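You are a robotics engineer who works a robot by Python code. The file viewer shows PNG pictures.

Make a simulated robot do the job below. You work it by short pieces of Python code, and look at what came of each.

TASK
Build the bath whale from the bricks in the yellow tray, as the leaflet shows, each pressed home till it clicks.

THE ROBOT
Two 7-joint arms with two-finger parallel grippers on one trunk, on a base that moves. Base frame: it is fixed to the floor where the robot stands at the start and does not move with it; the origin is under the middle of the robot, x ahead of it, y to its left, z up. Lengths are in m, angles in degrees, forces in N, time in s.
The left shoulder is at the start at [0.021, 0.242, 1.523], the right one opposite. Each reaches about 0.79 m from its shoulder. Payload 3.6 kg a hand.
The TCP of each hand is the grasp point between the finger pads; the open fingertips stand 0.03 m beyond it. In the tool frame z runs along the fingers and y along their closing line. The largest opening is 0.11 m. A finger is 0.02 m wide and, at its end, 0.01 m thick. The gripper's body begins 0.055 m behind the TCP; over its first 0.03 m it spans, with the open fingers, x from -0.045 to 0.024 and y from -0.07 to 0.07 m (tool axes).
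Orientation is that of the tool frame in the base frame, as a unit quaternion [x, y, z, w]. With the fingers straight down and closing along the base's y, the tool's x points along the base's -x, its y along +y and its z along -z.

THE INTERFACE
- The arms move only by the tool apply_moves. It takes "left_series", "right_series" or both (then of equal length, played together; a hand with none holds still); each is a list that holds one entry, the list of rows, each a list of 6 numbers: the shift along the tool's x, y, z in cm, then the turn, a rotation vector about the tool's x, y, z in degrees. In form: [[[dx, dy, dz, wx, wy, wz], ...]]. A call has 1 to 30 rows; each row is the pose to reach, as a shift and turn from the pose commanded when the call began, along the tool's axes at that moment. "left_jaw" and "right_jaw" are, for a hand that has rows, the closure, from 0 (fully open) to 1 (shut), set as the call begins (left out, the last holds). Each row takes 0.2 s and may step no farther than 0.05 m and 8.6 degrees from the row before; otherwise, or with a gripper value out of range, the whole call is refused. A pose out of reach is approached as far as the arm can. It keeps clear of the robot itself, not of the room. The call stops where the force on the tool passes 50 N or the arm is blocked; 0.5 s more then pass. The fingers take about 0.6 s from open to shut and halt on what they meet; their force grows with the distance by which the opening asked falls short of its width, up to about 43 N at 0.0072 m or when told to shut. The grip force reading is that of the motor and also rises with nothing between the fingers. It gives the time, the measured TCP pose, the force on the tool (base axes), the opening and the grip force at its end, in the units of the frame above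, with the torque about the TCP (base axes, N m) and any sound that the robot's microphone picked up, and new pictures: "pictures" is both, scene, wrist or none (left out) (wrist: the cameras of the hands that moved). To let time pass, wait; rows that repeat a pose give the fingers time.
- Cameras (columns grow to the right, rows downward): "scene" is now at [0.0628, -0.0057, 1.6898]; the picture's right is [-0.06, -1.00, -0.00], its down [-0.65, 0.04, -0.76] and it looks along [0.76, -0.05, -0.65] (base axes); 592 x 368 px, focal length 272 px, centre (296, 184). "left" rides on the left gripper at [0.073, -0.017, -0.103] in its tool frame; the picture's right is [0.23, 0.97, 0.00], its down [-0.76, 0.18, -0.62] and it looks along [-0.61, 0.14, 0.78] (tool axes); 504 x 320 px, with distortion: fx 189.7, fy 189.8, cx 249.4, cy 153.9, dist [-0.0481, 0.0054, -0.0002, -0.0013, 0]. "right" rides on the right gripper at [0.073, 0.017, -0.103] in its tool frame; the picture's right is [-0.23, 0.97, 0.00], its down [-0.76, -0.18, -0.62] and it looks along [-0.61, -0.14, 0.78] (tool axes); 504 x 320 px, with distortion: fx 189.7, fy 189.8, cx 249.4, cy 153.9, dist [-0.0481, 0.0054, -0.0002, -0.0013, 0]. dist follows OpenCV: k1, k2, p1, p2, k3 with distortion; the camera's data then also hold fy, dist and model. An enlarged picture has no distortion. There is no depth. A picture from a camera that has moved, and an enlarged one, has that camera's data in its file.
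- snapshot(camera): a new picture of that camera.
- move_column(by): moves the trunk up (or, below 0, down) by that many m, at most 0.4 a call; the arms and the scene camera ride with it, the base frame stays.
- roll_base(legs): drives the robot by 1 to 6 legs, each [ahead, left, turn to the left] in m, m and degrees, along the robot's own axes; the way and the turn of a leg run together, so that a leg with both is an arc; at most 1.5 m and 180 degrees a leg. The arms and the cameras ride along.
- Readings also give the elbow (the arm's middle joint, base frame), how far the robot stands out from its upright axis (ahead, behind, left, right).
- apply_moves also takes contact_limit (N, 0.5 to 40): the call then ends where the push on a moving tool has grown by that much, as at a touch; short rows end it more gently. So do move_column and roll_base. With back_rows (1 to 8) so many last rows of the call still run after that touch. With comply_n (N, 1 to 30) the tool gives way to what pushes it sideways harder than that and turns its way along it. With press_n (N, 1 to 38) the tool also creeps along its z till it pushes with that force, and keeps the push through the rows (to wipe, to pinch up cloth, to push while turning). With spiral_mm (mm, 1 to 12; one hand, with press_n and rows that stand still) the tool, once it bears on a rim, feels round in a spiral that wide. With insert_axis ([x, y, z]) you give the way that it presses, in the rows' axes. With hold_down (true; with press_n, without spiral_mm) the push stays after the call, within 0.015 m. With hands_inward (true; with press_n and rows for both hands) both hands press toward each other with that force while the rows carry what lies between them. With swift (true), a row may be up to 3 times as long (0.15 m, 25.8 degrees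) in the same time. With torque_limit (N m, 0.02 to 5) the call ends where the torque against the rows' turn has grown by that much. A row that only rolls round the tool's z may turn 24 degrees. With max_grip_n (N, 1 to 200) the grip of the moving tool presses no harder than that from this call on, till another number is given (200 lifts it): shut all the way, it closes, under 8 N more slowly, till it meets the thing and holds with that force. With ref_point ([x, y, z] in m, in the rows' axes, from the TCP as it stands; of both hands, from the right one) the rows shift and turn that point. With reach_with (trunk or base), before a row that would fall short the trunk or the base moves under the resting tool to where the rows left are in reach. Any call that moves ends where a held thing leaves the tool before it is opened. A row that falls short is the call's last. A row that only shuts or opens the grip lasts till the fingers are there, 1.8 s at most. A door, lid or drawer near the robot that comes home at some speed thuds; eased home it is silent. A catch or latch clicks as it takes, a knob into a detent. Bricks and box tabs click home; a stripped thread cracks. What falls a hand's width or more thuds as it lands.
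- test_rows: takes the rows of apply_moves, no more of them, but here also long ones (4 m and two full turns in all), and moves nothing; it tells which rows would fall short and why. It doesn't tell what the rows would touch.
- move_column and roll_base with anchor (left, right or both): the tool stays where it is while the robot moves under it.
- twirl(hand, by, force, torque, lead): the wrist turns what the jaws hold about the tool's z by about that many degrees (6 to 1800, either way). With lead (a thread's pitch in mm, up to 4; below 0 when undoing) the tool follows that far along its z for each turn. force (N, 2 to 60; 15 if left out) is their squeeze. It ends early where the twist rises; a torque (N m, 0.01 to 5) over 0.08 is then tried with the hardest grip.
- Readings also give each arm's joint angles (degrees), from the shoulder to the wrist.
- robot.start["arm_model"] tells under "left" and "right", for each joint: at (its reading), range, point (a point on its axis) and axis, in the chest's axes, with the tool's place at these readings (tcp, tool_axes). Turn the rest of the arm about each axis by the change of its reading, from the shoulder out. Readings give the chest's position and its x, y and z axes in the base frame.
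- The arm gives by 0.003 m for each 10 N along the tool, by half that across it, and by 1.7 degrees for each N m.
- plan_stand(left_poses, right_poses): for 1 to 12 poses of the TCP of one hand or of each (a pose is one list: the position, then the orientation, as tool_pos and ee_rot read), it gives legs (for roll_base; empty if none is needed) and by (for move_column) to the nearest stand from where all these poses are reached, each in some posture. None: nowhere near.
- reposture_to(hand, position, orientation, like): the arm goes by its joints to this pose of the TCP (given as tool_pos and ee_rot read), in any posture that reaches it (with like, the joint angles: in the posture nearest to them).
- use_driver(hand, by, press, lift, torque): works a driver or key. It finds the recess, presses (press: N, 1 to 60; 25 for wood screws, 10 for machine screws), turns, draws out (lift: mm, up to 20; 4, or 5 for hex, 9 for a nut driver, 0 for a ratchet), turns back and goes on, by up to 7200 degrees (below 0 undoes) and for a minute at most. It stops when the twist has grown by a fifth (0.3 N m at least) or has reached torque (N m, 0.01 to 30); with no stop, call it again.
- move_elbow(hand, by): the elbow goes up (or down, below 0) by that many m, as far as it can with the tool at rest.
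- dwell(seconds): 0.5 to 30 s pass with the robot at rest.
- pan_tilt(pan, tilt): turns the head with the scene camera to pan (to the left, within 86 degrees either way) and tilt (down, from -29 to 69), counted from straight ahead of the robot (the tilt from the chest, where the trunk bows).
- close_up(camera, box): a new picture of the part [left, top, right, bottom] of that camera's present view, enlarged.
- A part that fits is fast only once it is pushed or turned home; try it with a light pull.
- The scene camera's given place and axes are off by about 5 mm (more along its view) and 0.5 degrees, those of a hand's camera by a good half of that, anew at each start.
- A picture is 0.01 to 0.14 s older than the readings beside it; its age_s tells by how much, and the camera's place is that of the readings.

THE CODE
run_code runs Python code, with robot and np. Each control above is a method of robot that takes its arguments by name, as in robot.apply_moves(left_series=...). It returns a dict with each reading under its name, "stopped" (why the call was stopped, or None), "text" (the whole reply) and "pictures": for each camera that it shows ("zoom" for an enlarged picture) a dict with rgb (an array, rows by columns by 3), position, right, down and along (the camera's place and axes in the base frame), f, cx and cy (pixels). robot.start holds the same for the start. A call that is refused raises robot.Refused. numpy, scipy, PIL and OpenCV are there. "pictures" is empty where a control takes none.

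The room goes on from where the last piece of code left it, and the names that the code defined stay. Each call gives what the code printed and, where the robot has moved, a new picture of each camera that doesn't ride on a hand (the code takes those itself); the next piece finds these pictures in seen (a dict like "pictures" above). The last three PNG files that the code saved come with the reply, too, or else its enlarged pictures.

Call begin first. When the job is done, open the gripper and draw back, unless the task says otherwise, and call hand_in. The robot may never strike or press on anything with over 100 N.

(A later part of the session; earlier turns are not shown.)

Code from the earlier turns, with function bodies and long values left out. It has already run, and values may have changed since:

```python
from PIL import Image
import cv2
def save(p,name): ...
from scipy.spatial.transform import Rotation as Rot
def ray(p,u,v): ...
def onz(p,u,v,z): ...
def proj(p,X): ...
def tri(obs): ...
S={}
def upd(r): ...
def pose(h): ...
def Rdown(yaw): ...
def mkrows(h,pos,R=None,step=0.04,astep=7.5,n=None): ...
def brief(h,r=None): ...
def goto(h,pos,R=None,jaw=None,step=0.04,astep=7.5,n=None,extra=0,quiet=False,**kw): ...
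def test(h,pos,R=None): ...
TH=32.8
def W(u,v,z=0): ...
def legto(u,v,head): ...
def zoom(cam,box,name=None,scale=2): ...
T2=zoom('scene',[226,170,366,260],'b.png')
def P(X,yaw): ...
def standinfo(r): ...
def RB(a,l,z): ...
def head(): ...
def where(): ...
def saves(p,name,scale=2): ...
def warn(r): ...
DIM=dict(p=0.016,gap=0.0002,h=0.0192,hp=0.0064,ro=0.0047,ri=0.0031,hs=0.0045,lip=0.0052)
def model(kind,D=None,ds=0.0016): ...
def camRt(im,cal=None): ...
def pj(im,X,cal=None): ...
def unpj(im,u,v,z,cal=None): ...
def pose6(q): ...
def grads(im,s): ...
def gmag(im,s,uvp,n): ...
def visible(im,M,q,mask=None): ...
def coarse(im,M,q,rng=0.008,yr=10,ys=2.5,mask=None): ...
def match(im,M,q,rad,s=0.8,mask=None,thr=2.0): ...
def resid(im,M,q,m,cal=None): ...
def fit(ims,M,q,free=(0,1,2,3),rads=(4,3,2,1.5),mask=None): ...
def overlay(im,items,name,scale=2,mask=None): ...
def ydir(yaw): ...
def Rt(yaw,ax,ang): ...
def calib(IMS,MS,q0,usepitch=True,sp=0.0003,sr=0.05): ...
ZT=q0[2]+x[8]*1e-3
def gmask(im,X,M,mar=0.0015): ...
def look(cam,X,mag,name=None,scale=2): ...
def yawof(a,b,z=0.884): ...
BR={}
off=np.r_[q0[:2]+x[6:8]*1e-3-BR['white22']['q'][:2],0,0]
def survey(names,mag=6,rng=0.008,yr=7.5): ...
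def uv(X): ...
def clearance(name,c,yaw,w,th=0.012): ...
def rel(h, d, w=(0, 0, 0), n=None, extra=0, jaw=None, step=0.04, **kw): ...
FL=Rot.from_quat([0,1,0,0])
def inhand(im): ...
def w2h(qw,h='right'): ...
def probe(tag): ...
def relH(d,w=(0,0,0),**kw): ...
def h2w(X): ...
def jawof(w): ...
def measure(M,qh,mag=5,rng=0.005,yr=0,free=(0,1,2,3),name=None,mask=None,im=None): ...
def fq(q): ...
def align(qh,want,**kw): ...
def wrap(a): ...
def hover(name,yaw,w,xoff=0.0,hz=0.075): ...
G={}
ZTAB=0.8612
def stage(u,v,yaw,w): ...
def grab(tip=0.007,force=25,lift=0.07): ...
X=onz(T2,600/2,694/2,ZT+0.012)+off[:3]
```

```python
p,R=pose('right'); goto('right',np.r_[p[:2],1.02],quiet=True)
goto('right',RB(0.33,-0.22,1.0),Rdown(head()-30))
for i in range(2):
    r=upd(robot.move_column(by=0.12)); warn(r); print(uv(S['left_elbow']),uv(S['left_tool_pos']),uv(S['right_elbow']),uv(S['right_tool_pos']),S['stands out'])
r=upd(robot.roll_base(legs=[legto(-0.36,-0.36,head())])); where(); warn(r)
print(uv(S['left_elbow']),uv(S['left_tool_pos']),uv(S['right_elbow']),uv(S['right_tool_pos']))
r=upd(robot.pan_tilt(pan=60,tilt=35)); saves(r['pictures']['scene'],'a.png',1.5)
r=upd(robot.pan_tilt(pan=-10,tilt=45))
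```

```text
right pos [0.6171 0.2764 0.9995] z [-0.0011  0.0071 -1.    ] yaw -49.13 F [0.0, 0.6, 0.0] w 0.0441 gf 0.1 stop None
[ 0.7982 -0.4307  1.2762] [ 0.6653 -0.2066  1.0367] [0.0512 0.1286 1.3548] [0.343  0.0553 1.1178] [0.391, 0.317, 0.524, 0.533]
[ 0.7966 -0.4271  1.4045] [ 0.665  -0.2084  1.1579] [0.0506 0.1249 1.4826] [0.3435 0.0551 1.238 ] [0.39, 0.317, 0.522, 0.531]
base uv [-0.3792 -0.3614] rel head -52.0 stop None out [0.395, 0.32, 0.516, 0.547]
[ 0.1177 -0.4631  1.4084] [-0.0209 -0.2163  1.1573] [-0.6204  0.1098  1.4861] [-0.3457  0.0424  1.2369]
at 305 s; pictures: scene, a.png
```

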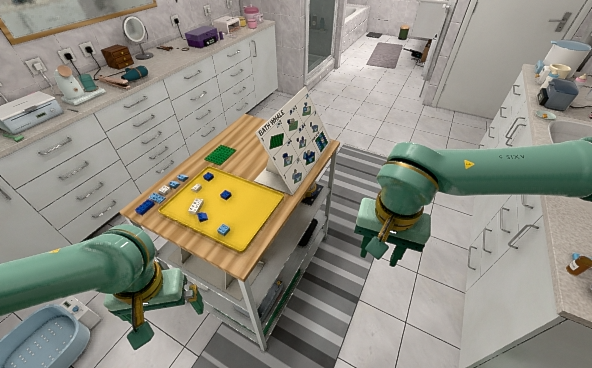

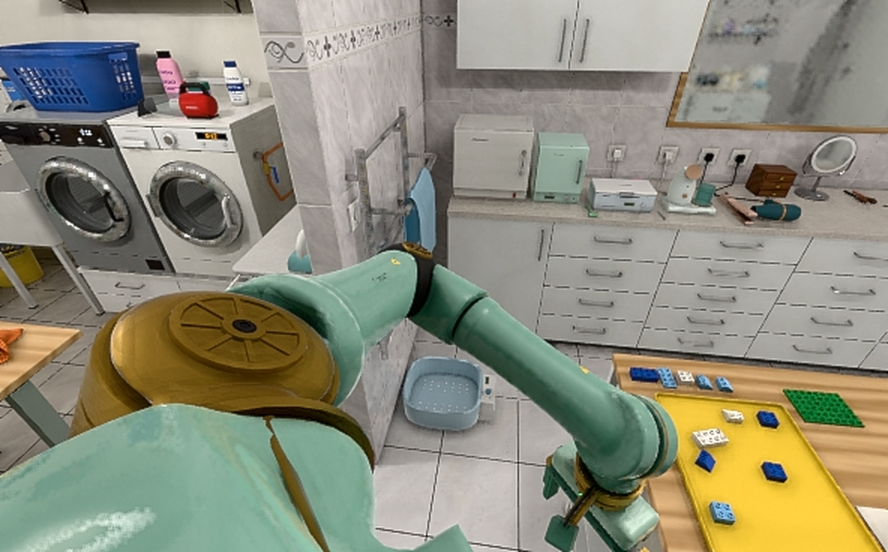

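```python
r=upd(robot.roll_base(legs=[legto(-0.44,-0.15,head())])); where(); warn(r)
r=upd(robot.roll_base(legs=[[0,0,TH-90-head()]])); where(); warn(r)
print(uv(S['left_elbow']),uv(S['left_tool_pos']),uv(S['right_elbow']),uv(S['right_tool_pos']))
r=upd(robot.pan_tilt(pan=-40,tilt=25)); saves(r['pictures']['scene'],'a.png',1.5)
r=upd(robot.pan_tilt(pan=10,tilt=42))
```

```text
base uv [-0.4327 -0.1426] rel head -52.0 stop None out [0.391, 0.304, 0.501, 0.553]
base uv [-0.4325 -0.1425] rel head -89.6 stop None out [0.389, 0.312, 0.502, 0.553]
[0.0345 0.0609 1.4086] [-0.2348  0.1821  1.1606] [-0.8917  0.1     1.4846] [-0.6492  0.1869  1.2399]
at 313 s; pictures: scene, a.png
```

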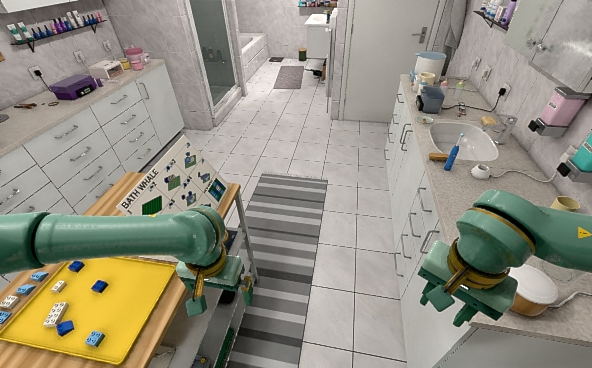

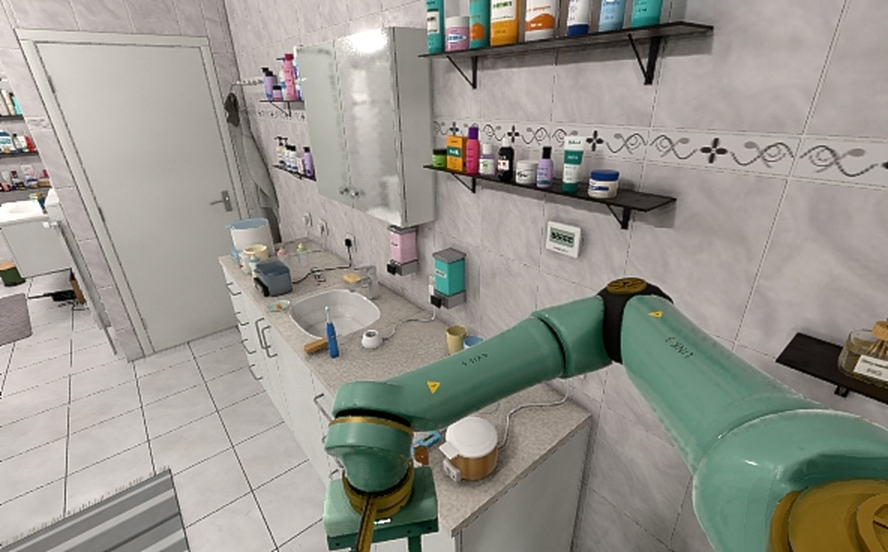

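```python
r=upd(robot.roll_base(legs=[legto(-0.43,0.7,TH-90)])); where(); warn(r)
r=upd(robot.roll_base(legs=[legto(-0.42,1.5,TH-90)])); where(); warn(r)
r=upd(robot.pan_tilt(pan=60,tilt=42)); saves(r['pictures']['scene'],'a.png',1.5)
r=upd(robot.pan_tilt(pan=25,tilt=42))
```

```text
base uv [-0.4395  0.7152] rel head -90.6 stop None out [0.388, 0.311, 0.503, 0.552]
base uv [-0.4239  1.4872] rel head -91.2 stop None out [0.387, 0.304, 0.504, 0.552]
at 334 s; pictures: scene, a.png
```

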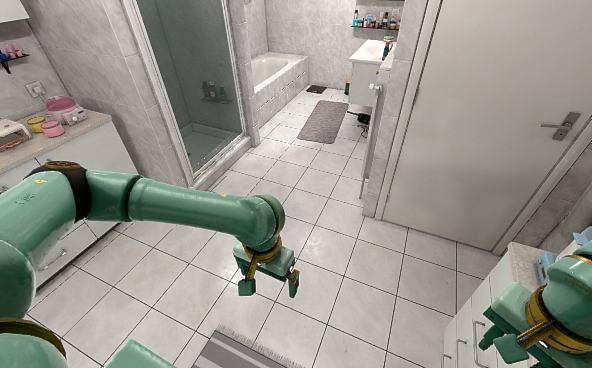

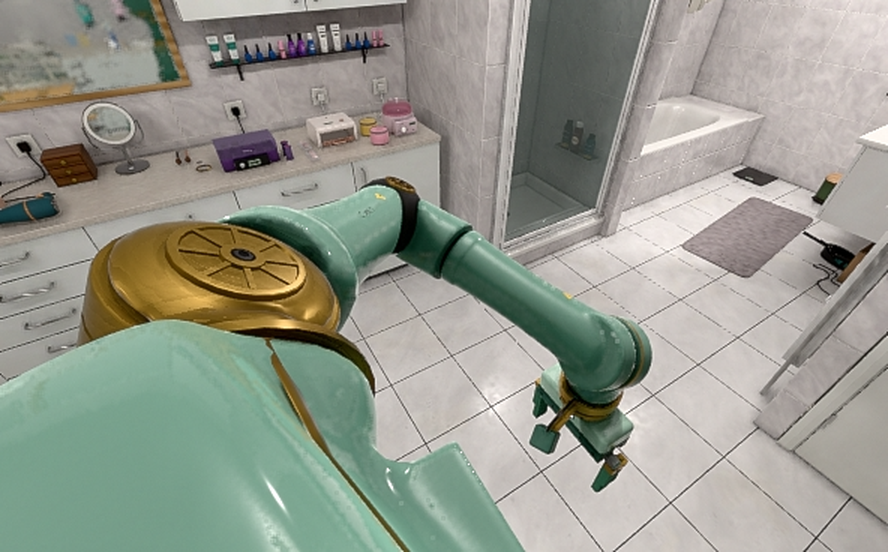

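```python
r=upd(robot.roll_base(legs=[legto(0.4,1.6,head())])); where(); warn(r)
r=upd(robot.roll_base(legs=[[0,0,170]])); where(); warn(r)
r=upd(robot.pan_tilt(pan=0,tilt=42)); pa=r['pictures']['scene']; saves(pa,'a.png',2)
```

```text
base uv [0.4002 1.5981] rel head -91.2 stop None out [0.385, 0.29, 0.525, 0.53]
base uv [0.3995 1.6044] rel head 80.9 stop None out [0.384, 0.315, 0.505, 0.553]
at 349 s; pictures: scene, a.png
```

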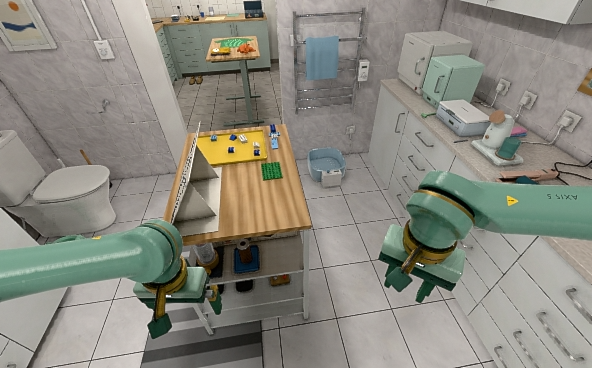

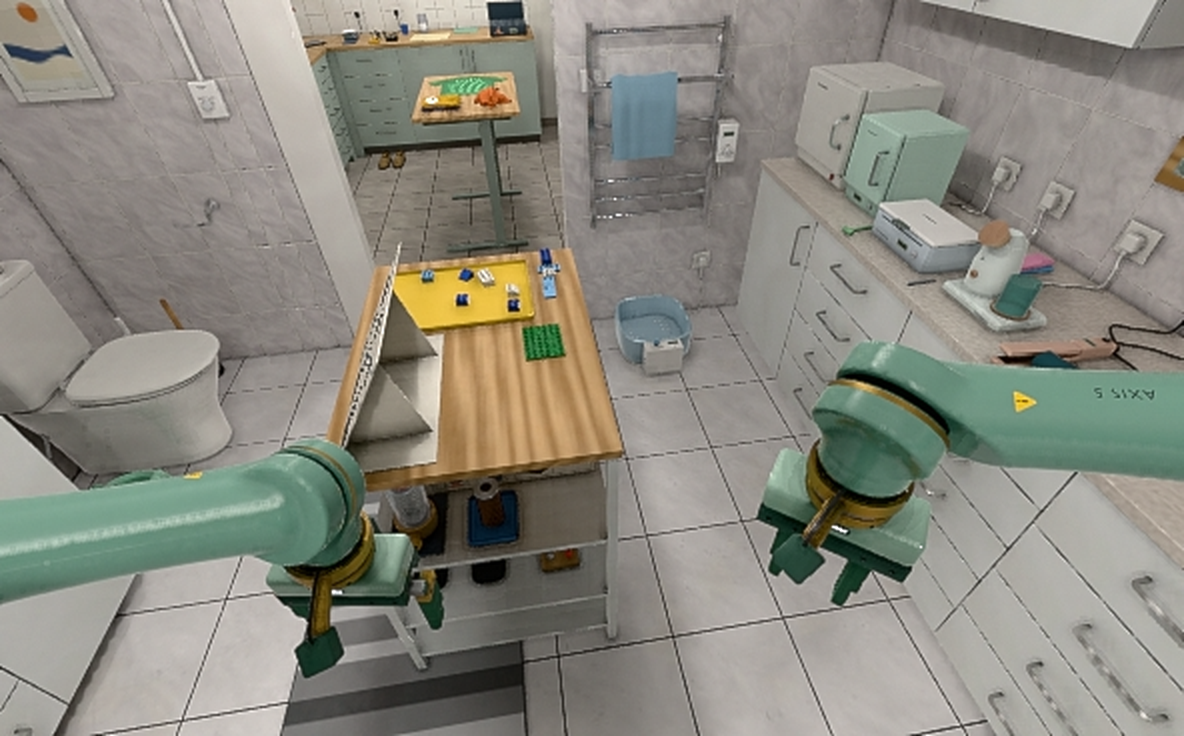

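```python
print(uv(onz(pa,311.5,228,0.861)),uv(onz(pa,284,124.5,0.861)),uv(onz(pa,272,171,0.868)),uv(onz(pa,306,319,0)),uv(onz(pa,468,315,0.05)),uv(onz(pa,382,81,0.9)))
r=upd(robot.roll_base(legs=[[0,0,wrap(TH+180-head())]])); where(); warn(r)
def legto(u,v,hd):
    x,y,h=S['robot x, y, heading']; d=W(u,v)[:2]-[x,y]; c,s=np.cos(np.radians(h)),np.sin(np.radians(h))
    return [float(c*d[0]+s*d[1]),float(-s*d[0]+c*d[1]),float(wrap(hd-h))]
r=upd(robot.roll_base(legs=[legto(1.0,1.55,TH+180)])); where(); warn(r)
r=upd(robot.roll_base(legs=[legto(1.0,0.46,TH+180)])); where(); warn(r)
r=upd(robot.pan_tilt(pan=0,tilt=52))
```

```text
[0.5961 0.8645 0.861 ] [0.5923 0.0377 0.861 ] [0.4771 0.4909 0.868 ] [0.582  0.8518 0.    ] [1.5132 1.0055 0.05  ] [ 1.4018 -0.4127  0.9   ]
base uv [0.4062 1.6045] rel head -179.4 stop None out [0.382, 0.28, 0.513, 0.537]
base uv [1.0025 1.5569] rel head -180.2 stop None out [0.386, 0.322, 0.521, 0.547]
base uv [1.0003 0.4719] rel head -180.6 stop None out [0.385, 0.322, 0.52, 0.548]
at 366 s; pictures: scene
```

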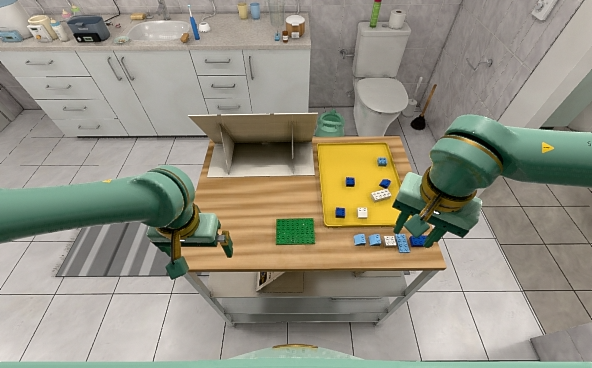

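```python
r=upd(robot.roll_base(legs=[[0,0,20]])); where(); warn(r)
r=upd(robot.roll_base(legs=[legto(0.925,0.44,head())])); where(); warn(r)
goto('left',RB(0.30,0.28,1.28),Rdown(head()))
goto('right',W(0.45,0.25,1.3),Rdown(TH+180-90))
for i in range(2):
    r=upd(robot.move_column(by=-0.125)); warn(r); print(uv(S['left_elbow']),uv(S['left_tool_pos']),uv(S['right_elbow']),uv(S['right_tool_pos']),S['stands out'],S['chest position'])
r=upd(robot.pan_tilt(pan=-20,tilt=58)); print(S['right_joint angles'])
```

```text
base uv [1.004  0.4668] rel head -160.1 stop None out [0.385, 0.309, 0.523, 0.545]
base uv [0.927  0.4403] rel head -160.2 stop None out [0.384, 0.321, 0.523, 0.545]
left pos [ 1.3561 -0.1362  1.2848] z [ 0.0009 -0.0018 -1.    ] yaw -127.54 F [-0.7, 0.0, -0.1] w 0.1099 gf 0.0 stop None
right pos [0.8128 0.1711 1.3018] z [ 0.0035 -0.0019 -1.    ] yaw 122.77 F [0.4, 0.7, 0.2] w 0.0441 gf 0.1 stop None
[0.9595 0.9922 1.3602] [0.7423 0.8037 1.1575] [ 0.5996 -0.0022  1.3703] [0.4509 0.2486 1.1763] [0.443, 0.321, 0.592, 0.596] [1.3102, 0.2577, 1.4021]
[0.9562 0.9961 1.2293] [0.7422 0.8039 1.0334] [ 0.5933 -0.0055  1.2353] [0.4518 0.2491 1.0519] [0.443, 0.321, 0.596, 0.603] [1.2985, 0.2419, 1.2766]
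[69.5, 73.0, -68.0, 121.0, -133.6, 112.1, -60.3]
at 379 s; pictures: scene
```

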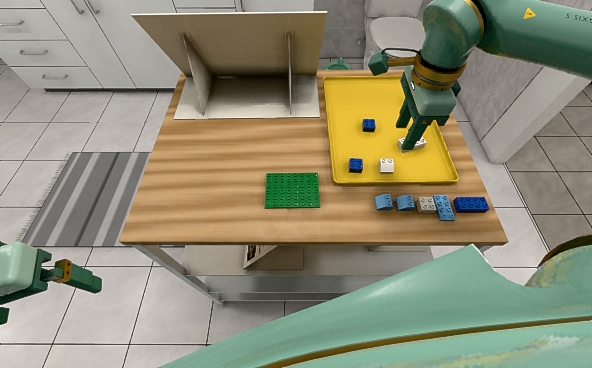

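```python
DIM['h']=0.0192
MOD={k:model(k) for k in('22','24','p24','s22','base','12')}
PP=0.016; HP=0.0064; HB=0.0192
LAY=dict(blue22a=('22',-2,0,0,0),white24=('24',1,0,0,0),slopeB=('s22',1,-2,0,-90),slopeA=('s22',1,2,0,90),blue24=('24',0,0,1,0),
         blue22b=('22',-3,0,1,0),blueslope=('s22',3,0,1,0),tail=('p24',-3,0,2,90),white22=('22',1,0,2,0))
def layq(n):
    k,x,y,l,yaw=LAY[n]; return np.array([x*PP,y*PP,HP+l*HB,yaw,0,0.])
def planes(M,studs=0.0,mar=0.0):
    a,b,h=M['a']+mar,M['b']+mar,M['h']+studs+mar
    N=[[1,0,0],[-1,0,0],[0,1,0],[0,-1,0],[0,0,1],[0,0,-1]]; d=[a,a,b,b,h,mar]
    if M['kind']=='s22':
        n=np.array([M['h']-DIM['lip'],0,M['a']]); n/=np.linalg.norm(n); N.append(n); d.append(n[2]*M['h']+mar)
    return np.array(N,float),np.array(d)
def hits(c,X,q,pl,tol=0.0006):
    R,t=pose6(q); a=(c-t)@R; D=(X-t)@R-a; N,d=pl; num=d-N@a; den=D@N.T
    with np.errstate(divide='ignore',invalid='ignore'): tt=num/den
    tn=np.where(den<0,tt,-np.inf).max(1); tf=np.where(den>0,tt,np.inf).min(1)
    return (tn<tf)&(tn<1-tol/np.linalg.norm(D,axis=1))&(tf>0)
def mul(q1,q2):
    R1,t1=pose6(q1); R2,t2=pose6(q2); return toq(R1@R2,t1+R1@t2)
def inv(q): R,t=pose6(q); return toq(R.T,-R.T@t)
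def toq(R,t):
    e=Rot.from_matrix(R); yaw=np.degrees(np.arctan2(R[1,0]-R[0,1],R[0,0]+R[1,1])); rv=(Rot.from_euler('z',-yaw,degrees=True)*e).as_rotvec(degrees=True); return np.r_[t,yaw,rv[:2]]
PLACED=[]
def compose(names):
    parts=[(MOD['base'],np.zeros(6))]+[(MOD[LAY[n][0]],layq(n)) for n in names]; out={k:[] for k in('P','T','N1','N2','G','part')}
    for i,(M,q) in enumerate(parts):
        R,t=pose6(q); out['P'].append(M['P']@R.T+t); out['G'].append(M['G']); out['part'].append(np.full(len(M['G']),i))
        for k in('T','N1','N2'): out[k].append(M[k]@R.T)
    out={k:np.concatenate(v) for k,v in out.items()}; keep=~((out['part']==0)&(out['G']==1))
    for i,(M,q) in enumerate(parts):
        R,t=pose6(q); N,d=planes(M,mar=0.0008); keep&=~((((out['P']-t)@R@N.T)<d).all(1)&(out['part']!=i)&(out['G']>=2))
    out={k:v[keep] for k,v in out.items()}; out.update(parts=parts,h=HP,a=MOD['base']['a'],b=MOD['base']['b'],kind='asm'); return out
def mkmask(occ):
    """occ: list of (model, pose in the picture's frame, margin)"""
    def m(im,X,M):
        ok=gmask(im,X,M); _,c=camRt(im)
        for Mo,qo,mar in occ: ok&=~hits(c,X,qo,planes(Mo,studs=0.003 if mar>0 else 0,mar=mar))
        return ok
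    return m
def meas_asm(qh,held=None,mag=2.2,rng=0.004,yr=0,free=(0,1,2,3),name=None,aim=None,im=None):
    A=compose(PLACED)
    if im is None: im=inhand(look('right',h2w(qh[:3] if aim is None else aim),mag))
    for it in range(2):
        occ=[(M,mul(qh,q),0) for M,q in A['parts'][1:]]+([(held[0],held[1],0.001)] if held else [])
        mk=mkmask(occ)
        if it==0 and rng: qh=coarse(im,A,qh,rng=rng,yr=yr,ys=1.0,mask=mk)
        qh,info=fit(im,A,qh,free=free,rads=(4,3,2) if it==0 else (2,1.5),mask=mk)
    if name:
        I=overlay(im,[(A,qh)],None,mask=mk)
        if held:
            v,uvp,n,X=visible(im,held[0],held[1],gmask)
            for a in uvp[v]: cv2.circle(I,tuple(int(round(b*16)) for b in (a+0.5)*2-0.5),14,(255,255,0),-1,cv2.LINE_AA,4)
        Image.fromarray(I).save(name)
    return qh,info,im
def h2wq(qh):
    p,R=pose('right'); return mul(toq((R*FL.inv()).as_matrix(),p),qh)
ps=seen['scene']; cs=np.array([onz(ps,a,b,0.867) for a,b in[(266.5,173.5),(318,173),(320,206.5),(264.5,207)]]); print([uv(c) for c in cs])
QP=np.r_[cs.mean(0)[:2],ZTAB,TH-90,0,0]
X=QP[:3]+[0,0,0.12]
goto('right',X,Rdown(TH+90),jaw=0.0,extra=2); print(S['right_joint angles'])
qh,info,im=meas_asm(w2h(QP),rng=0.0075,yr=3,name='a.png',mag=2.4); print(fq(qh),info); QP=h2wq(qh); print(uv(QP),QP[3]-TH,QP[4:])
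```

```text
[array([0.4343, 0.5308, 0.867 ]), array([0.433 , 0.4053, 0.867 ]), array([0.5247, 0.4048, 0.867 ]), array([0.5259, 0.5301, 0.867 ])]
right pos [0.9547 0.0025 0.9859] z [-0.0035  0.0019 -1.    ] yaw 122.77 F [0.1, -0.9, 0.5] w 0.11 gf 0.0 stop None
[71.3, 33.6, -79.0, 106.6, -147.1, 114.4, -37.2]
[-0.04 5.08 -124.89 mm | yaw -179.23 | tilt 0.11 -0.20] {'n': 1561, 'nv': 1588, 'med': 0.18, 'inl': 1464}
[0.4733 0.4674 0.861 ] -89.26469868024796 [0.0026 0.0014]
at 381 s; pictures: scene, a.png
```

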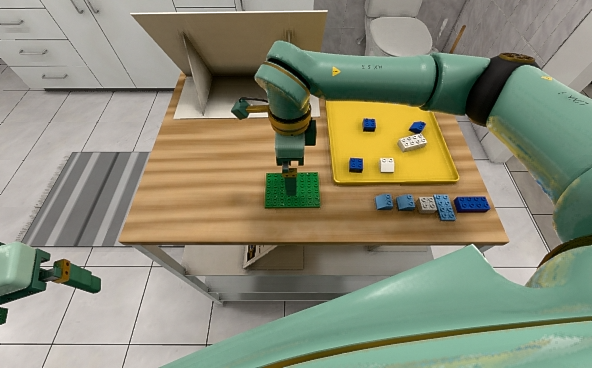

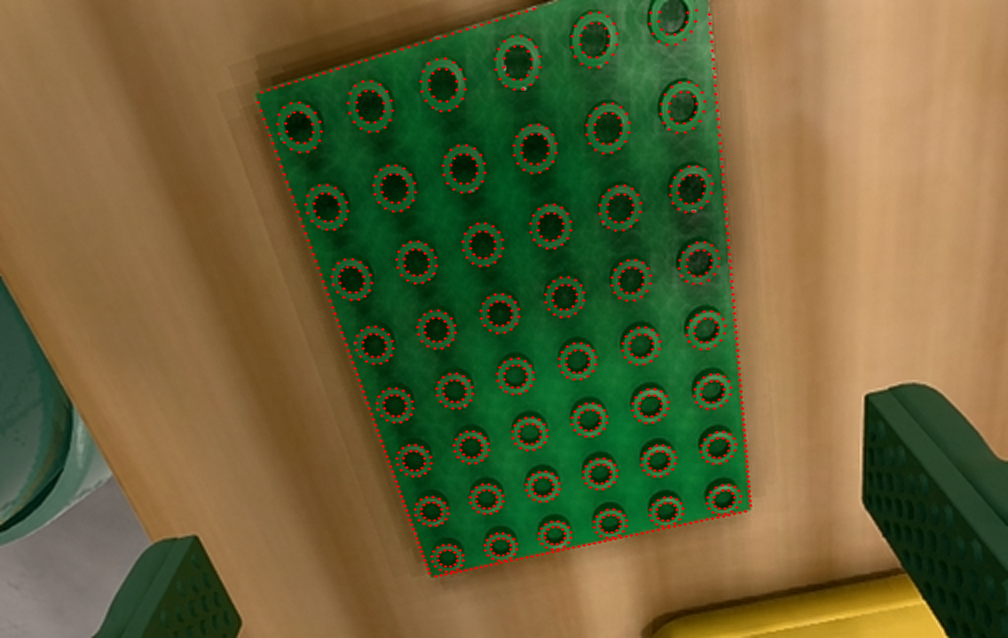

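```python
q6,info,_=meas_asm(qh,rng=0,free=(0,1,2,3,4,5),im=im); print(fq(q6),info)
QP[4:]=0
print(uv(BR['blue22a']['q']),BR['blue22a']['q'][3]-TH)
goto('right',W(0.43,0.36,1.0),Rdown(TH+30),quiet=True)
print(clearance('blue22a',BR['blue22a']['q'][:3],BR['blue22a']['q'][3]+90,0.044))
hover('blue22a',TH,0.044); print(S['right_joint angles'])
```

```text
[-0.08 5.08 -124.81 mm | yaw -179.25 | tilt 0.16 -0.29] {'n': 1559, 'nv': 1588, 'med': 0.18, 'inl': 1463}
[0.4051 0.3109 0.8654] -92.28991282078943
('white12', np.float64(24.9), 'u', np.float64(0.393), np.float64(0.417), 'v', np.float64(0.276), np.float64(0.345))
[5.74 1.39 -74.63 mm | yaw -93.20 | tilt -0.27 0.31] {'n': 224, 'nv': 232, 'med': 0.26, 'inl': 182}
[0.06 -0.77 -75.78 mm | yaw -89.97 | tilt 0.44 -0.13] {'n': 227, 'nv': 232, 'med': 0.26, 'inl': 208}
[-1.72 0.33 -75.68 mm | yaw -89.87 | tilt 0.00 0.00] {'n': 226, 'nv': 232, 'med': 0.24, 'inl': 212}
[51.6, 53.4, -59.7, 103.3, -149.8, 109.2, 33.5]
at 389 s; pictures: scene, a.png
```

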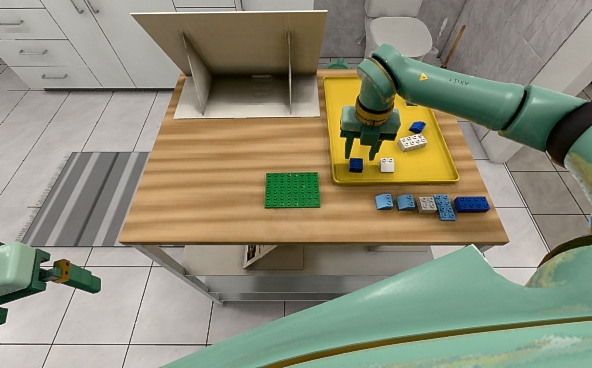

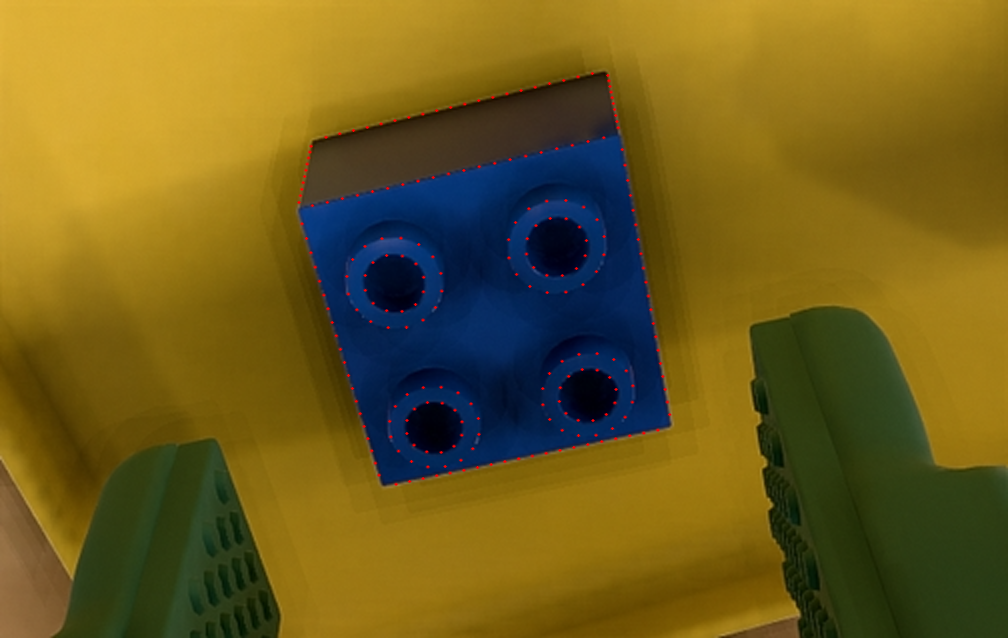

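```python
def remeasure_held(name=None):
    M=G['M']; mag=4 if M['a']<0.02 else 2.7
    qh,info,im=measure(M,G['held'],mag=mag,rng=0.002,free=(0,1,2,3,4,5),name=name)
    print('held',fq(qh),info); return qh,info
def target(qp,name):
    T=mul(qp,layq(name)); k=LAY[name][0]; sym={'22':90,'24':180,'p24':180,'s22':360}[k]
    n=round(wrap(G['held'][3]-T[3])/sym); return mul(T,np.array([0,0,0,n*sym,0,0.]))
def err(qp,name,held=None):
    """held brick relative to its seat, along hand axes: mm and degrees"""
    held=G['held'] if held is None else held
    T=target(qp,name); R1,t1=pose6(T); R2,t2=pose6(held)
    Rz=Rot.from_euler('z',T[3],degrees=True).as_matrix()
    return Rz@R1.T@(t2-t1)*1000, Rot.from_matrix(R2@R1.T).as_rotvec(degrees=True)
def see(name=None,rng=0.003,guess=None,mag=2.3):
    g=w2h(QP) if guess is None else guess.copy(); g[4:]=w2h(QP)[4:]
    qp,info,im=meas_asm(g,held=(G['M'],G['held']),rng=rng,name=name,aim=G['held'][:3]+[-0.006,0,0],mag=mag)
    G['qp']=qp; d,w=err(qp,G['name']); print('  off',d.round(2),'rot',w.round(2),info,'F',S['right_ft_force'])
    assert info['inl']>0.5*info['nv']
    return qp,d,w
def servo(gap,tol=0.3,atol=0.3,n=6,first=True,gain=0.8):
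    qp,d,w=see(rng=0.005) if first else (G['qp'],)+err(G['qp'],G['name'])
    for it in range(n):
        e=d-[0,0,gap*1000]
        if np.abs(e[:2]).max()<tol and abs(e[2])<0.8 and abs(w[2])<atol and np.abs(w[:2]).max()<0.6: break
        big=np.abs(e).max()>2
        ww=-w*(1 if big else gain)*(np.abs(w)>[0.35,0.35,0.15]); dd=-e/1000*(1 if big else gain)
        Rm=Rot.from_rotvec(ww,degrees=True); t=G['held'][:3]; dd=dd+t-Rm.apply(t)
        relH(dd,ww,step=0.004,extra=2,**({'contact_limit':4} if dd[2]<-0.002 else {}))
        st=S['stopped']
        qp,d,w=see(guess=mul(inv(toq(Rm.as_matrix(),dd)),qp),rng=0.003)
        if st: break
    return d,w
def bring(yaw,gap=0.03,zt=0.99):
    name=G['name']; T=mul(QP,layq(name)); k=round(wrap(yaw-QP[3])/90)*90; yaw=QP[3]+k
    p,R=pose('right'); r=goto('right',np.r_[p[:2],max(zt,p[2])],quiet=True)
    h=G['held']; X=T[:3]+[0,0,gap]-Rot.from_euler('z',yaw,degrees=True).apply(h[:3])
    t=robot.test_rows(right_series=[mkrows('right',np.r_[X[:2],max(zt,X[2])],Rdown(yaw))])['text']; assert 'every row' in t,t
    r=goto('right',np.r_[X[:2],max(zt,X[2])],Rdown(yaw),step=0.03,extra=1,quiet=True); warn(r)
    r=goto('right',X,Rdown(yaw),step=0.015,extra=2,quiet=True); warn(r); print(S['right_joint angles'])
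    qh,info=remeasure_held(); assert info['inl']>0.5*info['nv']; G['held']=qh
grab(tip=0.008,force=200)
bring(TH+90)
servo(0.03,tol=1,atol=0.5); QP=h2wq(G['qp']); QP[4:]=0
servo(0.007,first=False); see('a.png',guess=G['qp']);
```

```text
over [2.08 -1.15 -55.20 mm | yaw -89.89 | tilt -0.03 -0.11] {'n': 221, 'nv': 232, 'med': 0.23, 'inl': 196}
down [0.76 -0.02 -36.51 mm | yaw -89.87 | tilt -0.03 -0.11] {'n': 223, 'nv': 232, 'med': 0.3, 'inl': 191}
right pos [0.8137 0.0985 0.9009] z [-0.0005  0.0019 -1.    ] yaw 27.29 F [0.3, -0.5, 0.5] w 0.0303 gf 42.5 stop None
held [-0.82 0.24 -36.77 mm | yaw -89.93 | tilt 0.07 -0.14] {'n': 201, 'nv': 215, 'med': 0.26, 'inl': 170} 0.0303
[67.0, 38.5, -82.9, 105.9, -146.0, 103.9, -36.5]
held [-1.09 0.28 -36.56 mm | yaw -90.07 | tilt -0.55 -0.17] {'n': 203, 'nv': 215, 'med': 0.29, 'inl': 184}
  off [-1.56 -0.69 28.87] rot [-0.11  0.45 -0.02] {'n': 660, 'nv': 664, 'med': 0.18, 'inl': 637} F [0.7, 1.2, 0.2]
  off [ 0.44  0.67 29.41] rot [-0.11  0.45 -0.07] {'n': 668, 'nv': 674, 'med': 0.18, 'inl': 653} F [0.4, 0.0, -0.7]
  off [-0.17 -0.81  6.91] rot [-0.15  0.04 -0.07] {'n': 612, 'nv': 623, 'med': 0.21, 'inl': 584} F [-0.6, -0.7, -0.3]
  off [-0.37  0.5   7.42] rot [-0.21  0.14 -0.06] {'n': 618, 'nv': 624, 'med': 0.21, 'inl': 591} F [0.0, 0.3, 0.0]
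  off [ 0.44 -0.26  6.98] rot [-0.21  0.14 -0.05] {'n': 606, 'nv': 614, 'med': 0.21, 'inl': 576} F [-0.4, 0.0, -0.1]
  off [ 0.43 -0.25  7.03] rot [-0.21  0.14 -0.06] {'n': 613, 'nv': 617, 'med': 0.21, 'inl': 589} F [0.4, -0.1, 0.5]
  off [ 0.13 -0.51  6.18] rot [-0.21  0.14 -0.07] {'n': 613, 'nv': 622, 'med': 0.21, 'inl': 583} F [0.4, 0.2, 0.0]
  off [-0.05 -0.24  6.77] rot [-0.21  0.14 -0.07] {'n': 620, 'nv': 624, 'med': 0.21, 'inl': 575} F [-0.1, 0.8, 0.0]
  off [-0.05 -0.24  6.77] rot [-0.21  0.14 -0.07] {'n': 619, 'nv': 624, 'med': 0.21, 'inl': 578} F [-0.1, 0.8, 0.0]
at 407 s; pictures: scene, a.png
```

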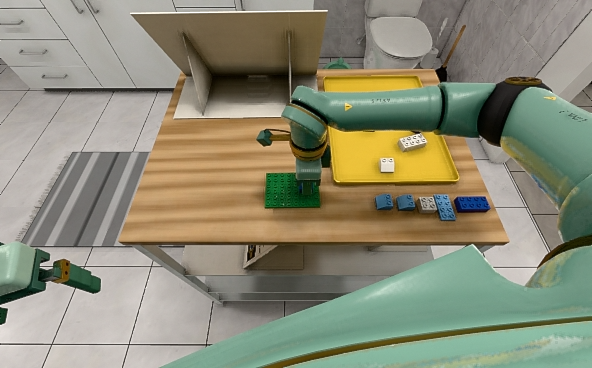

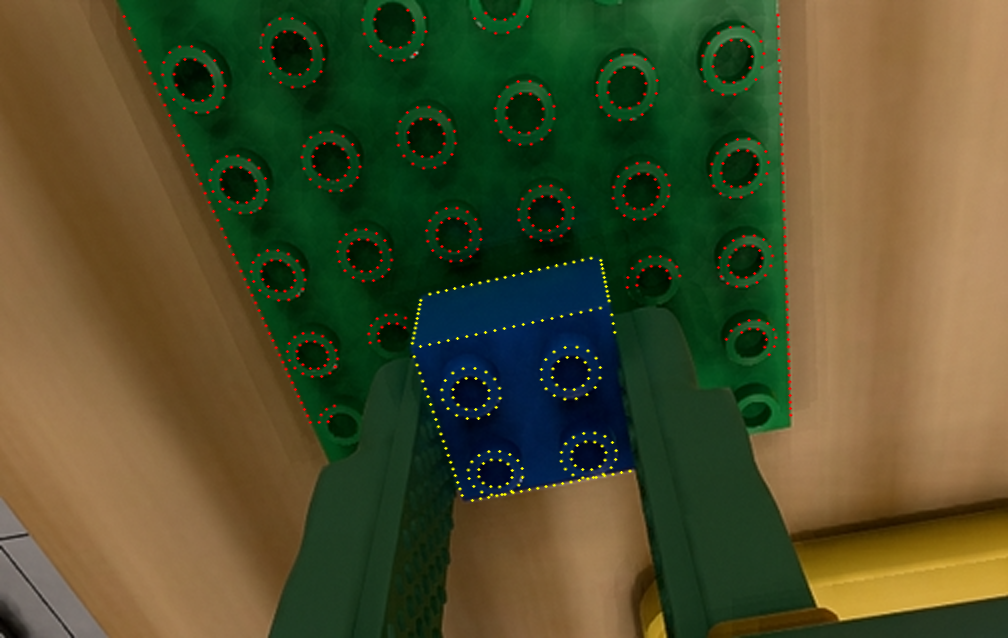

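```python
def show(r):
    ls=[l for l in r['text'].split('\n') if not any(l.startswith(k) for k in('time_s','left_','right_','trunk travel','robot x','stands out','chest','head pan','stops so far','right joints allow'))]
    if ls: print('   >>',ls)
for i in range(7):
    r=rel('right',[0,0,0.001],n=2,extra=2); show(r)
    qp,d,w=see(guess=G['qp'],rng=0.002)
    if S['right_ft_force'][2]>5 or 'click' in r['text']: break
remeasure_held(); see('a.png',guess=G['qp']);
```

```text
off [-0.42  0.54  5.86] rot [-0.21  0.14 -0.07] {'n': 625, 'nv': 631, 'med': 0.22, 'inl': 594} F [-0.2, 0.2, 0.1]
  off [-0.6   0.8   5.46] rot [-0.21  0.14 -0.07] {'n': 614, 'nv': 622, 'med': 0.2, 'inl': 586} F [-0.1, 0.2, -0.5]
  off [-0.83  1.07  5.01] rot [-0.21  0.14 -0.07] {'n': 596, 'nv': 603, 'med': 0.21, 'inl': 561} F [0.0, 0.6, -0.7]
  off [-1.12  0.75  4.06] rot [-0.21  0.14 -0.05] {'n': 606, 'nv': 613, 'med': 0.21, 'inl': 567} F [0.2, 0.1, 0.3]
  off [-0.5   1.    3.99] rot [-0.41  0.03 -0.08] {'n': 597, 'nv': 603, 'med': 0.22, 'inl': 570} F [0.9, 2.1, 4.1]
  off [-0.51  0.99  4.  ] rot [-0.31  0.08 -0.1 ] {'n': 595, 'nv': 602, 'med': 0.23, 'inl': 563} F [-1.0, 0.8, 6.5]
held [-1.26 0.43 -35.95 mm | yaw -89.93 | tilt 0.17 0.02] {'n': 211, 'nv': 215, 'med': 0.28, 'inl': 158}
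  off [-0.51  1.    4.  ] rot [-0.31  0.08 -0.1 ] {'n': 594, 'nv': 602, 'med': 0.22, 'inl': 566} F [-1.0, 0.8, 6.5]
at 413 s; pictures: scene, a.png
```

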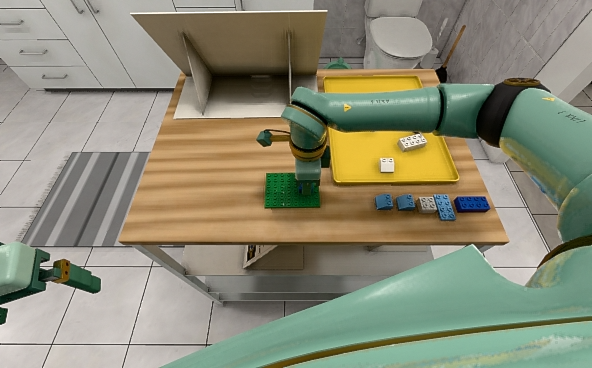

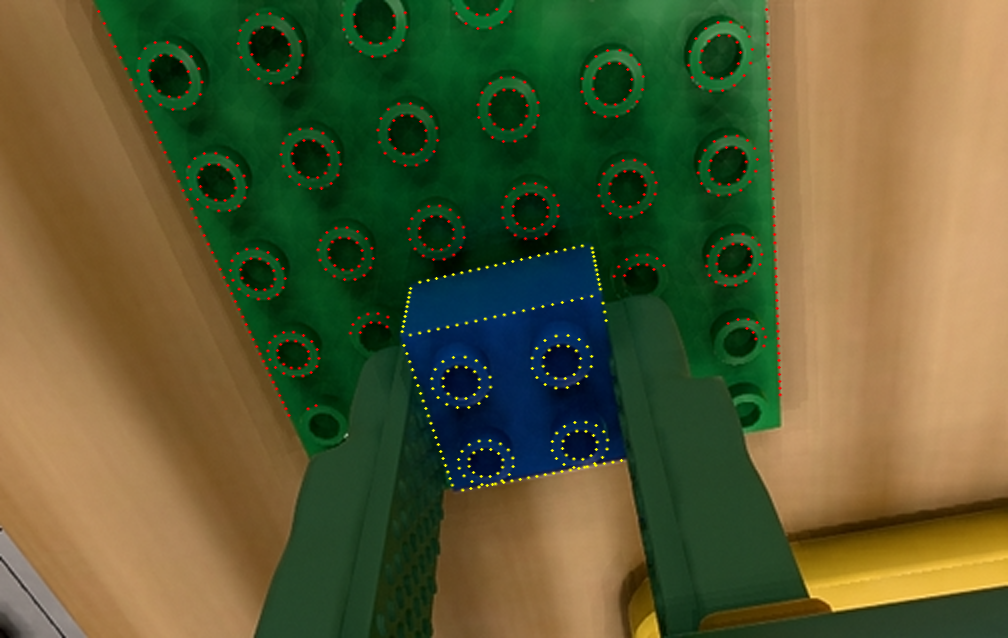

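```python
def descend(fmax=3.0,step=0.0007,n=20,gain=0.7,stopgap=None):
    qp=G['qp']; d,w=err(qp,G['name'])
    for i in range(n):
        lat=-d[:2]/1000*gain; dz=step
        if np.abs(d[:2]).max()>0.45 and 4.6<d[2]<5.8: dz=step*0.25
        r=rel('right',FL.apply([lat[0],lat[1],-dz]),n=1,extra=2); show(r)
        qp,d,w=see(guess=G['qp'],rng=0.0015)
        if S['right_ft_force'][2]>fmax or 'click' in r['text'] or (stopgap is not None and d[2]<stopgap): break
    return d,w
relH([0.0003,-0.0006,0.0055],extra=2)
hs=[]
for mag in (3.5,4,5):
    q_,info,im=measure(G['M'],np.r_[G['held'][:4],0,0],mag=mag,rng=0.001); print(fq(q_),info); hs.append(q_)
G['held']=np.mean(hs,0)
see(guess=G['qp'],rng=0.004)
descend(); see('a.png',guess=G['qp']);
```

```text
[-1.27 0.40 -36.06 mm | yaw -89.95 | tilt 0.00 0.00] {'n': 209, 'nv': 215, 'med': 0.31, 'inl': 149}
[-1.21 0.40 -36.10 mm | yaw -89.95 | tilt 0.00 0.00] {'n': 206, 'nv': 215, 'med': 0.31, 'inl': 144}
[-1.17 0.39 -36.15 mm | yaw -89.97 | tilt 0.00 0.00] {'n': 203, 'nv': 215, 'med': 0.37, 'inl': 149}
  off [-0.1   0.61  7.26] rot [-0.19 -0.62  0.03] {'n': 610, 'nv': 619, 'med': 0.23, 'inl': 580} F [0.0, -0.2, -0.1]
  off [-0.45  0.28  5.74] rot [-0.19 -0.62  0.03] {'n': 603, 'nv': 612, 'med': 0.21, 'inl': 581} F [-1.0, -0.4, -0.8]
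  off [-0.49  0.32  5.86] rot [-0.19 -0.62  0.02] {'n': 597, 'nv': 604, 'med': 0.23, 'inl': 571} F [0.0, 0.1, -0.3]
  off [ 0.36 -0.38  5.41] rot [-0.19 -0.62  0.02] {'n': 604, 'nv': 608, 'med': 0.24, 'inl': 578} F [0.1, -0.1, 0.8]
  off [0.09 0.41 4.56] rot [-0.19 -0.62  0.02] {'n': 608, 'nv': 614, 'med': 0.23, 'inl': 581} F [0.7, -0.9, -0.6]
  off [0.11 0.21 3.63] rot [-0.19 -0.62  0.08] {'n': 601, 'nv': 608, 'med': 0.23, 'inl': 572} F [1.3, 0.8, 0.9]
  off [0.1  0.2  3.62] rot [-0.09 -0.57  0.08] {'n': 604, 'nv': 609, 'med': 0.21, 'inl': 572} F [-0.4, 0.0, 2.3]
  off [0.11 0.18 3.49] rot [ 0.01 -0.51  0.07] {'n': 591, 'nv': 600, 'med': 0.21, 'inl': 554} F [-0.3, -1.1, 3.1]
  off [0.11 0.18 3.48] rot [ 0.01 -0.51  0.07] {'n': 594, 'nv': 600, 'med': 0.21, 'inl': 557} F [-0.3, -1.1, 3.1]
at 418 s; pictures: scene, a.png
```

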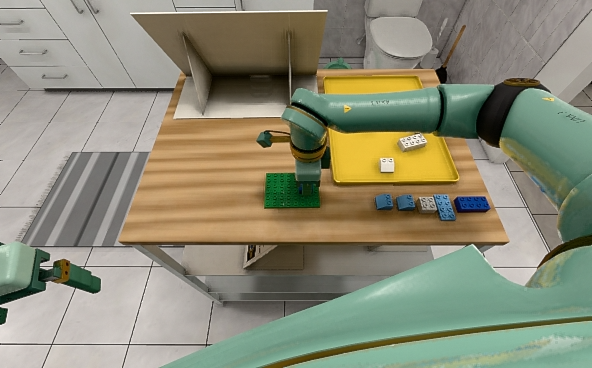

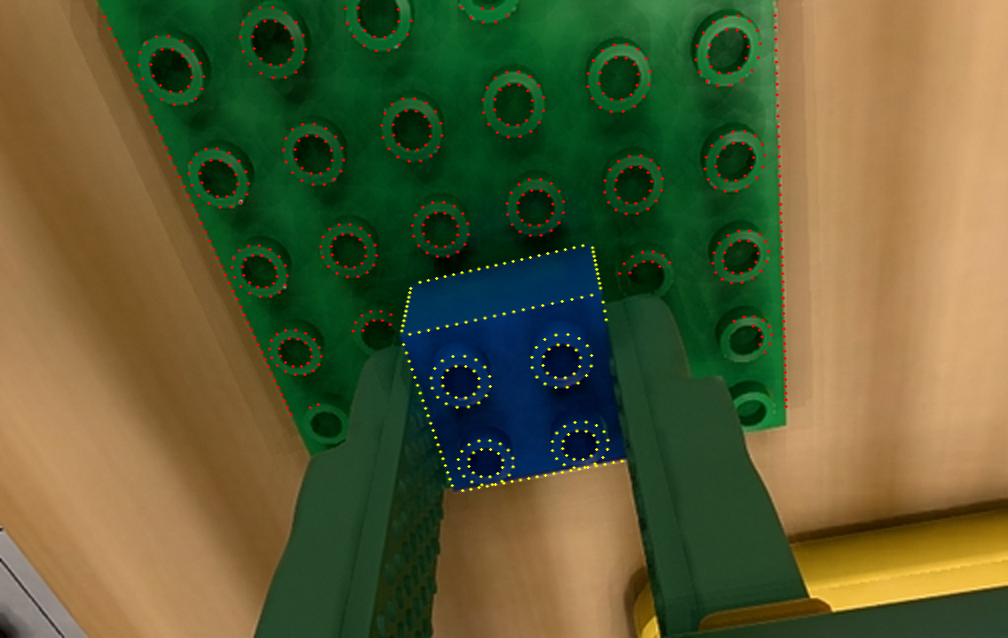

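```python
def press(fmax=28,step=0.0012,n=14):
    for i in range(n):
        r=rel('right',[0,0,step],n=2,extra=2); show(r)
        qp,d,w=see(guess=G['qp'],rng=0.0025)
        if 'click' in r['text'] or S['right_ft_force'][2]>fmax or S['stopped']: break
    return r
r=press(); print(S['right_ft_torque']); remeasure_held(); see('a.png',guess=G['qp']);
```

```text
off [0.11 0.18 3.48] rot [ 0.01 -0.51  0.07] {'n': 595, 'nv': 600, 'med': 0.21, 'inl': 559} F [-0.6, 1.0, 3.7]
  off [0.11 0.18 3.3 ] rot [ 0.01 -0.51  0.06] {'n': 593, 'nv': 600, 'med': 0.22, 'inl': 558} F [-1.9, -0.8, 5.5]
  off [0.08 0.19 2.19] rot [-0.09 -0.57  0.08] {'n': 596, 'nv': 605, 'med': 0.22, 'inl': 560} F [-0.3, 2.4, 9.0]
  off [0.06 0.16 1.13] rot [ 0.07 -0.61  0.08] {'n': 605, 'nv': 612, 'med': 0.23, 'inl': 565} F [-1.2, 1.8, 7.9]
   >> ['heard: click']
  off [0.09 0.19 0.29] rot [ 0.12 -0.46  0.16] {'n': 578, 'nv': 584, 'med': 0.21, 'inl': 546} F [0.2, 0.7, 9.9]
[-0.04, -0.01, -0.02]
held [-1.20 0.39 -35.94 mm | yaw -89.99 | tilt 0.32 -0.05] {'n': 205, 'nv': 215, 'med': 0.28, 'inl': 166}
  off [0.09 0.19 0.29] rot [ 0.12 -0.46  0.16] {'n': 578, 'nv': 584, 'med': 0.2, 'inl': 548} F [0.2, 0.7, 9.9]
at 423 s; pictures: scene, a.png
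```

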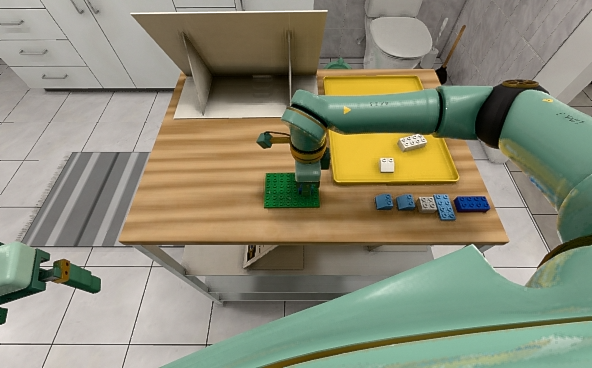

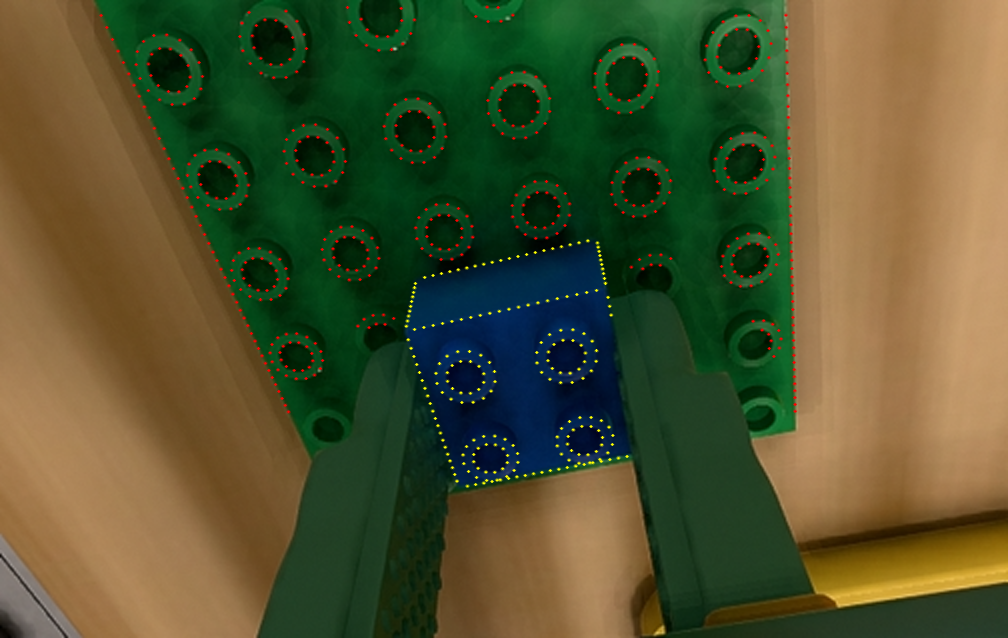

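```python
def finish(w,extra=2,step=0.0012):
    name=G['name']
    for i in range(extra):
        r=rel('right',[0,0,step],n=2,extra=2); show(r); see(guess=G['qp'],rng=0.002)
    F=S['right_ft_force'][2]
    r=rel('right',[0,0,-max(0,F-4)*0.0003],n=3,extra=2); show(r); see(guess=G['qp'],rng=0.002)
    r=rel('right',[0,0,0],n=1,extra=3,jaw=jawof(w)); show(r); brief('right')
    r=relH([0,0,0.045],step=0.006,extra=1); show(r)
    g=G['qp'].copy(); g[2]-=0.044
    PLACED.append(name); return check(g,[name])
def check(g,names,rng=0.004,out='a.png',mag=2.3):
    global QP
    g=g.copy(); g[4:]=w2h(QP)[4:]
    qp,info,im=meas_asm(g,rng=rng,name=out,mag=mag,aim=mul(g,layq(names[0]))[:3]*0.5+g[:3]*0.5); print('asm',fq(qp),info)
    old=QP; QP=h2wq(qp); QP[4:]=0; print('plate',uv(QP),round(wrap(QP[3]-TH),2))
    for n in names:
        M=MOD[LAY[n][0]]; T=mul(qp,layq(n)); mk=mkmask([(MOD[LAY[o][0]],mul(qp,layq(o)),0) for o in PLACED if o!=n])
        qb,info,_=measure(M,T,mag=4 if M['a']<0.02 else 3,rng=0,mask=mk); print(n,'seat error',fq(mul(inv(T),qb)),info)
    return qp
finish(0.044);
```

```text
off [0.08 0.19 0.21] rot [ 0.16 -0.3   0.16] {'n': 579, 'nv': 584, 'med': 0.21, 'inl': 545} F [-0.6, -0.5, 10.6]
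  off [0.08 0.19 0.2 ] rot [ 0.16 -0.3   0.16] {'n': 580, 'nv': 584, 'med': 0.21, 'inl': 544} F [-1.5, 0.3, 14.7]
  off [0.08 0.18 0.24] rot [ 0.06 -0.36  0.14] {'n': 577, 'nv': 584, 'med': 0.22, 'inl': 545} F [-0.2, -0.8, 5.2]
right pos [0.9326 0.0271 0.9039] z [-0.0043  0.0046 -1.    ] yaw 123.44 F [-0.1, 0.0, -0.2] w 0.0444 gf 0.0 stop None
asm [-34.85 1.47 -84.42 mm | yaw 179.88 | tilt 0.07 -0.61] {'n': 1217, 'nv': 1241, 'med': 0.22, 'inl': 1101}
plate [0.4728 0.4685 0.8611] -89.38
blue22a seat error [0.17 -0.14 0.65 mm | yaw 0.03 | tilt 0.00 0.00] {'n': 231, 'nv': 232, 'med': 0.26, 'inl': 214}
at 429 s; pictures: scene, a.png
```

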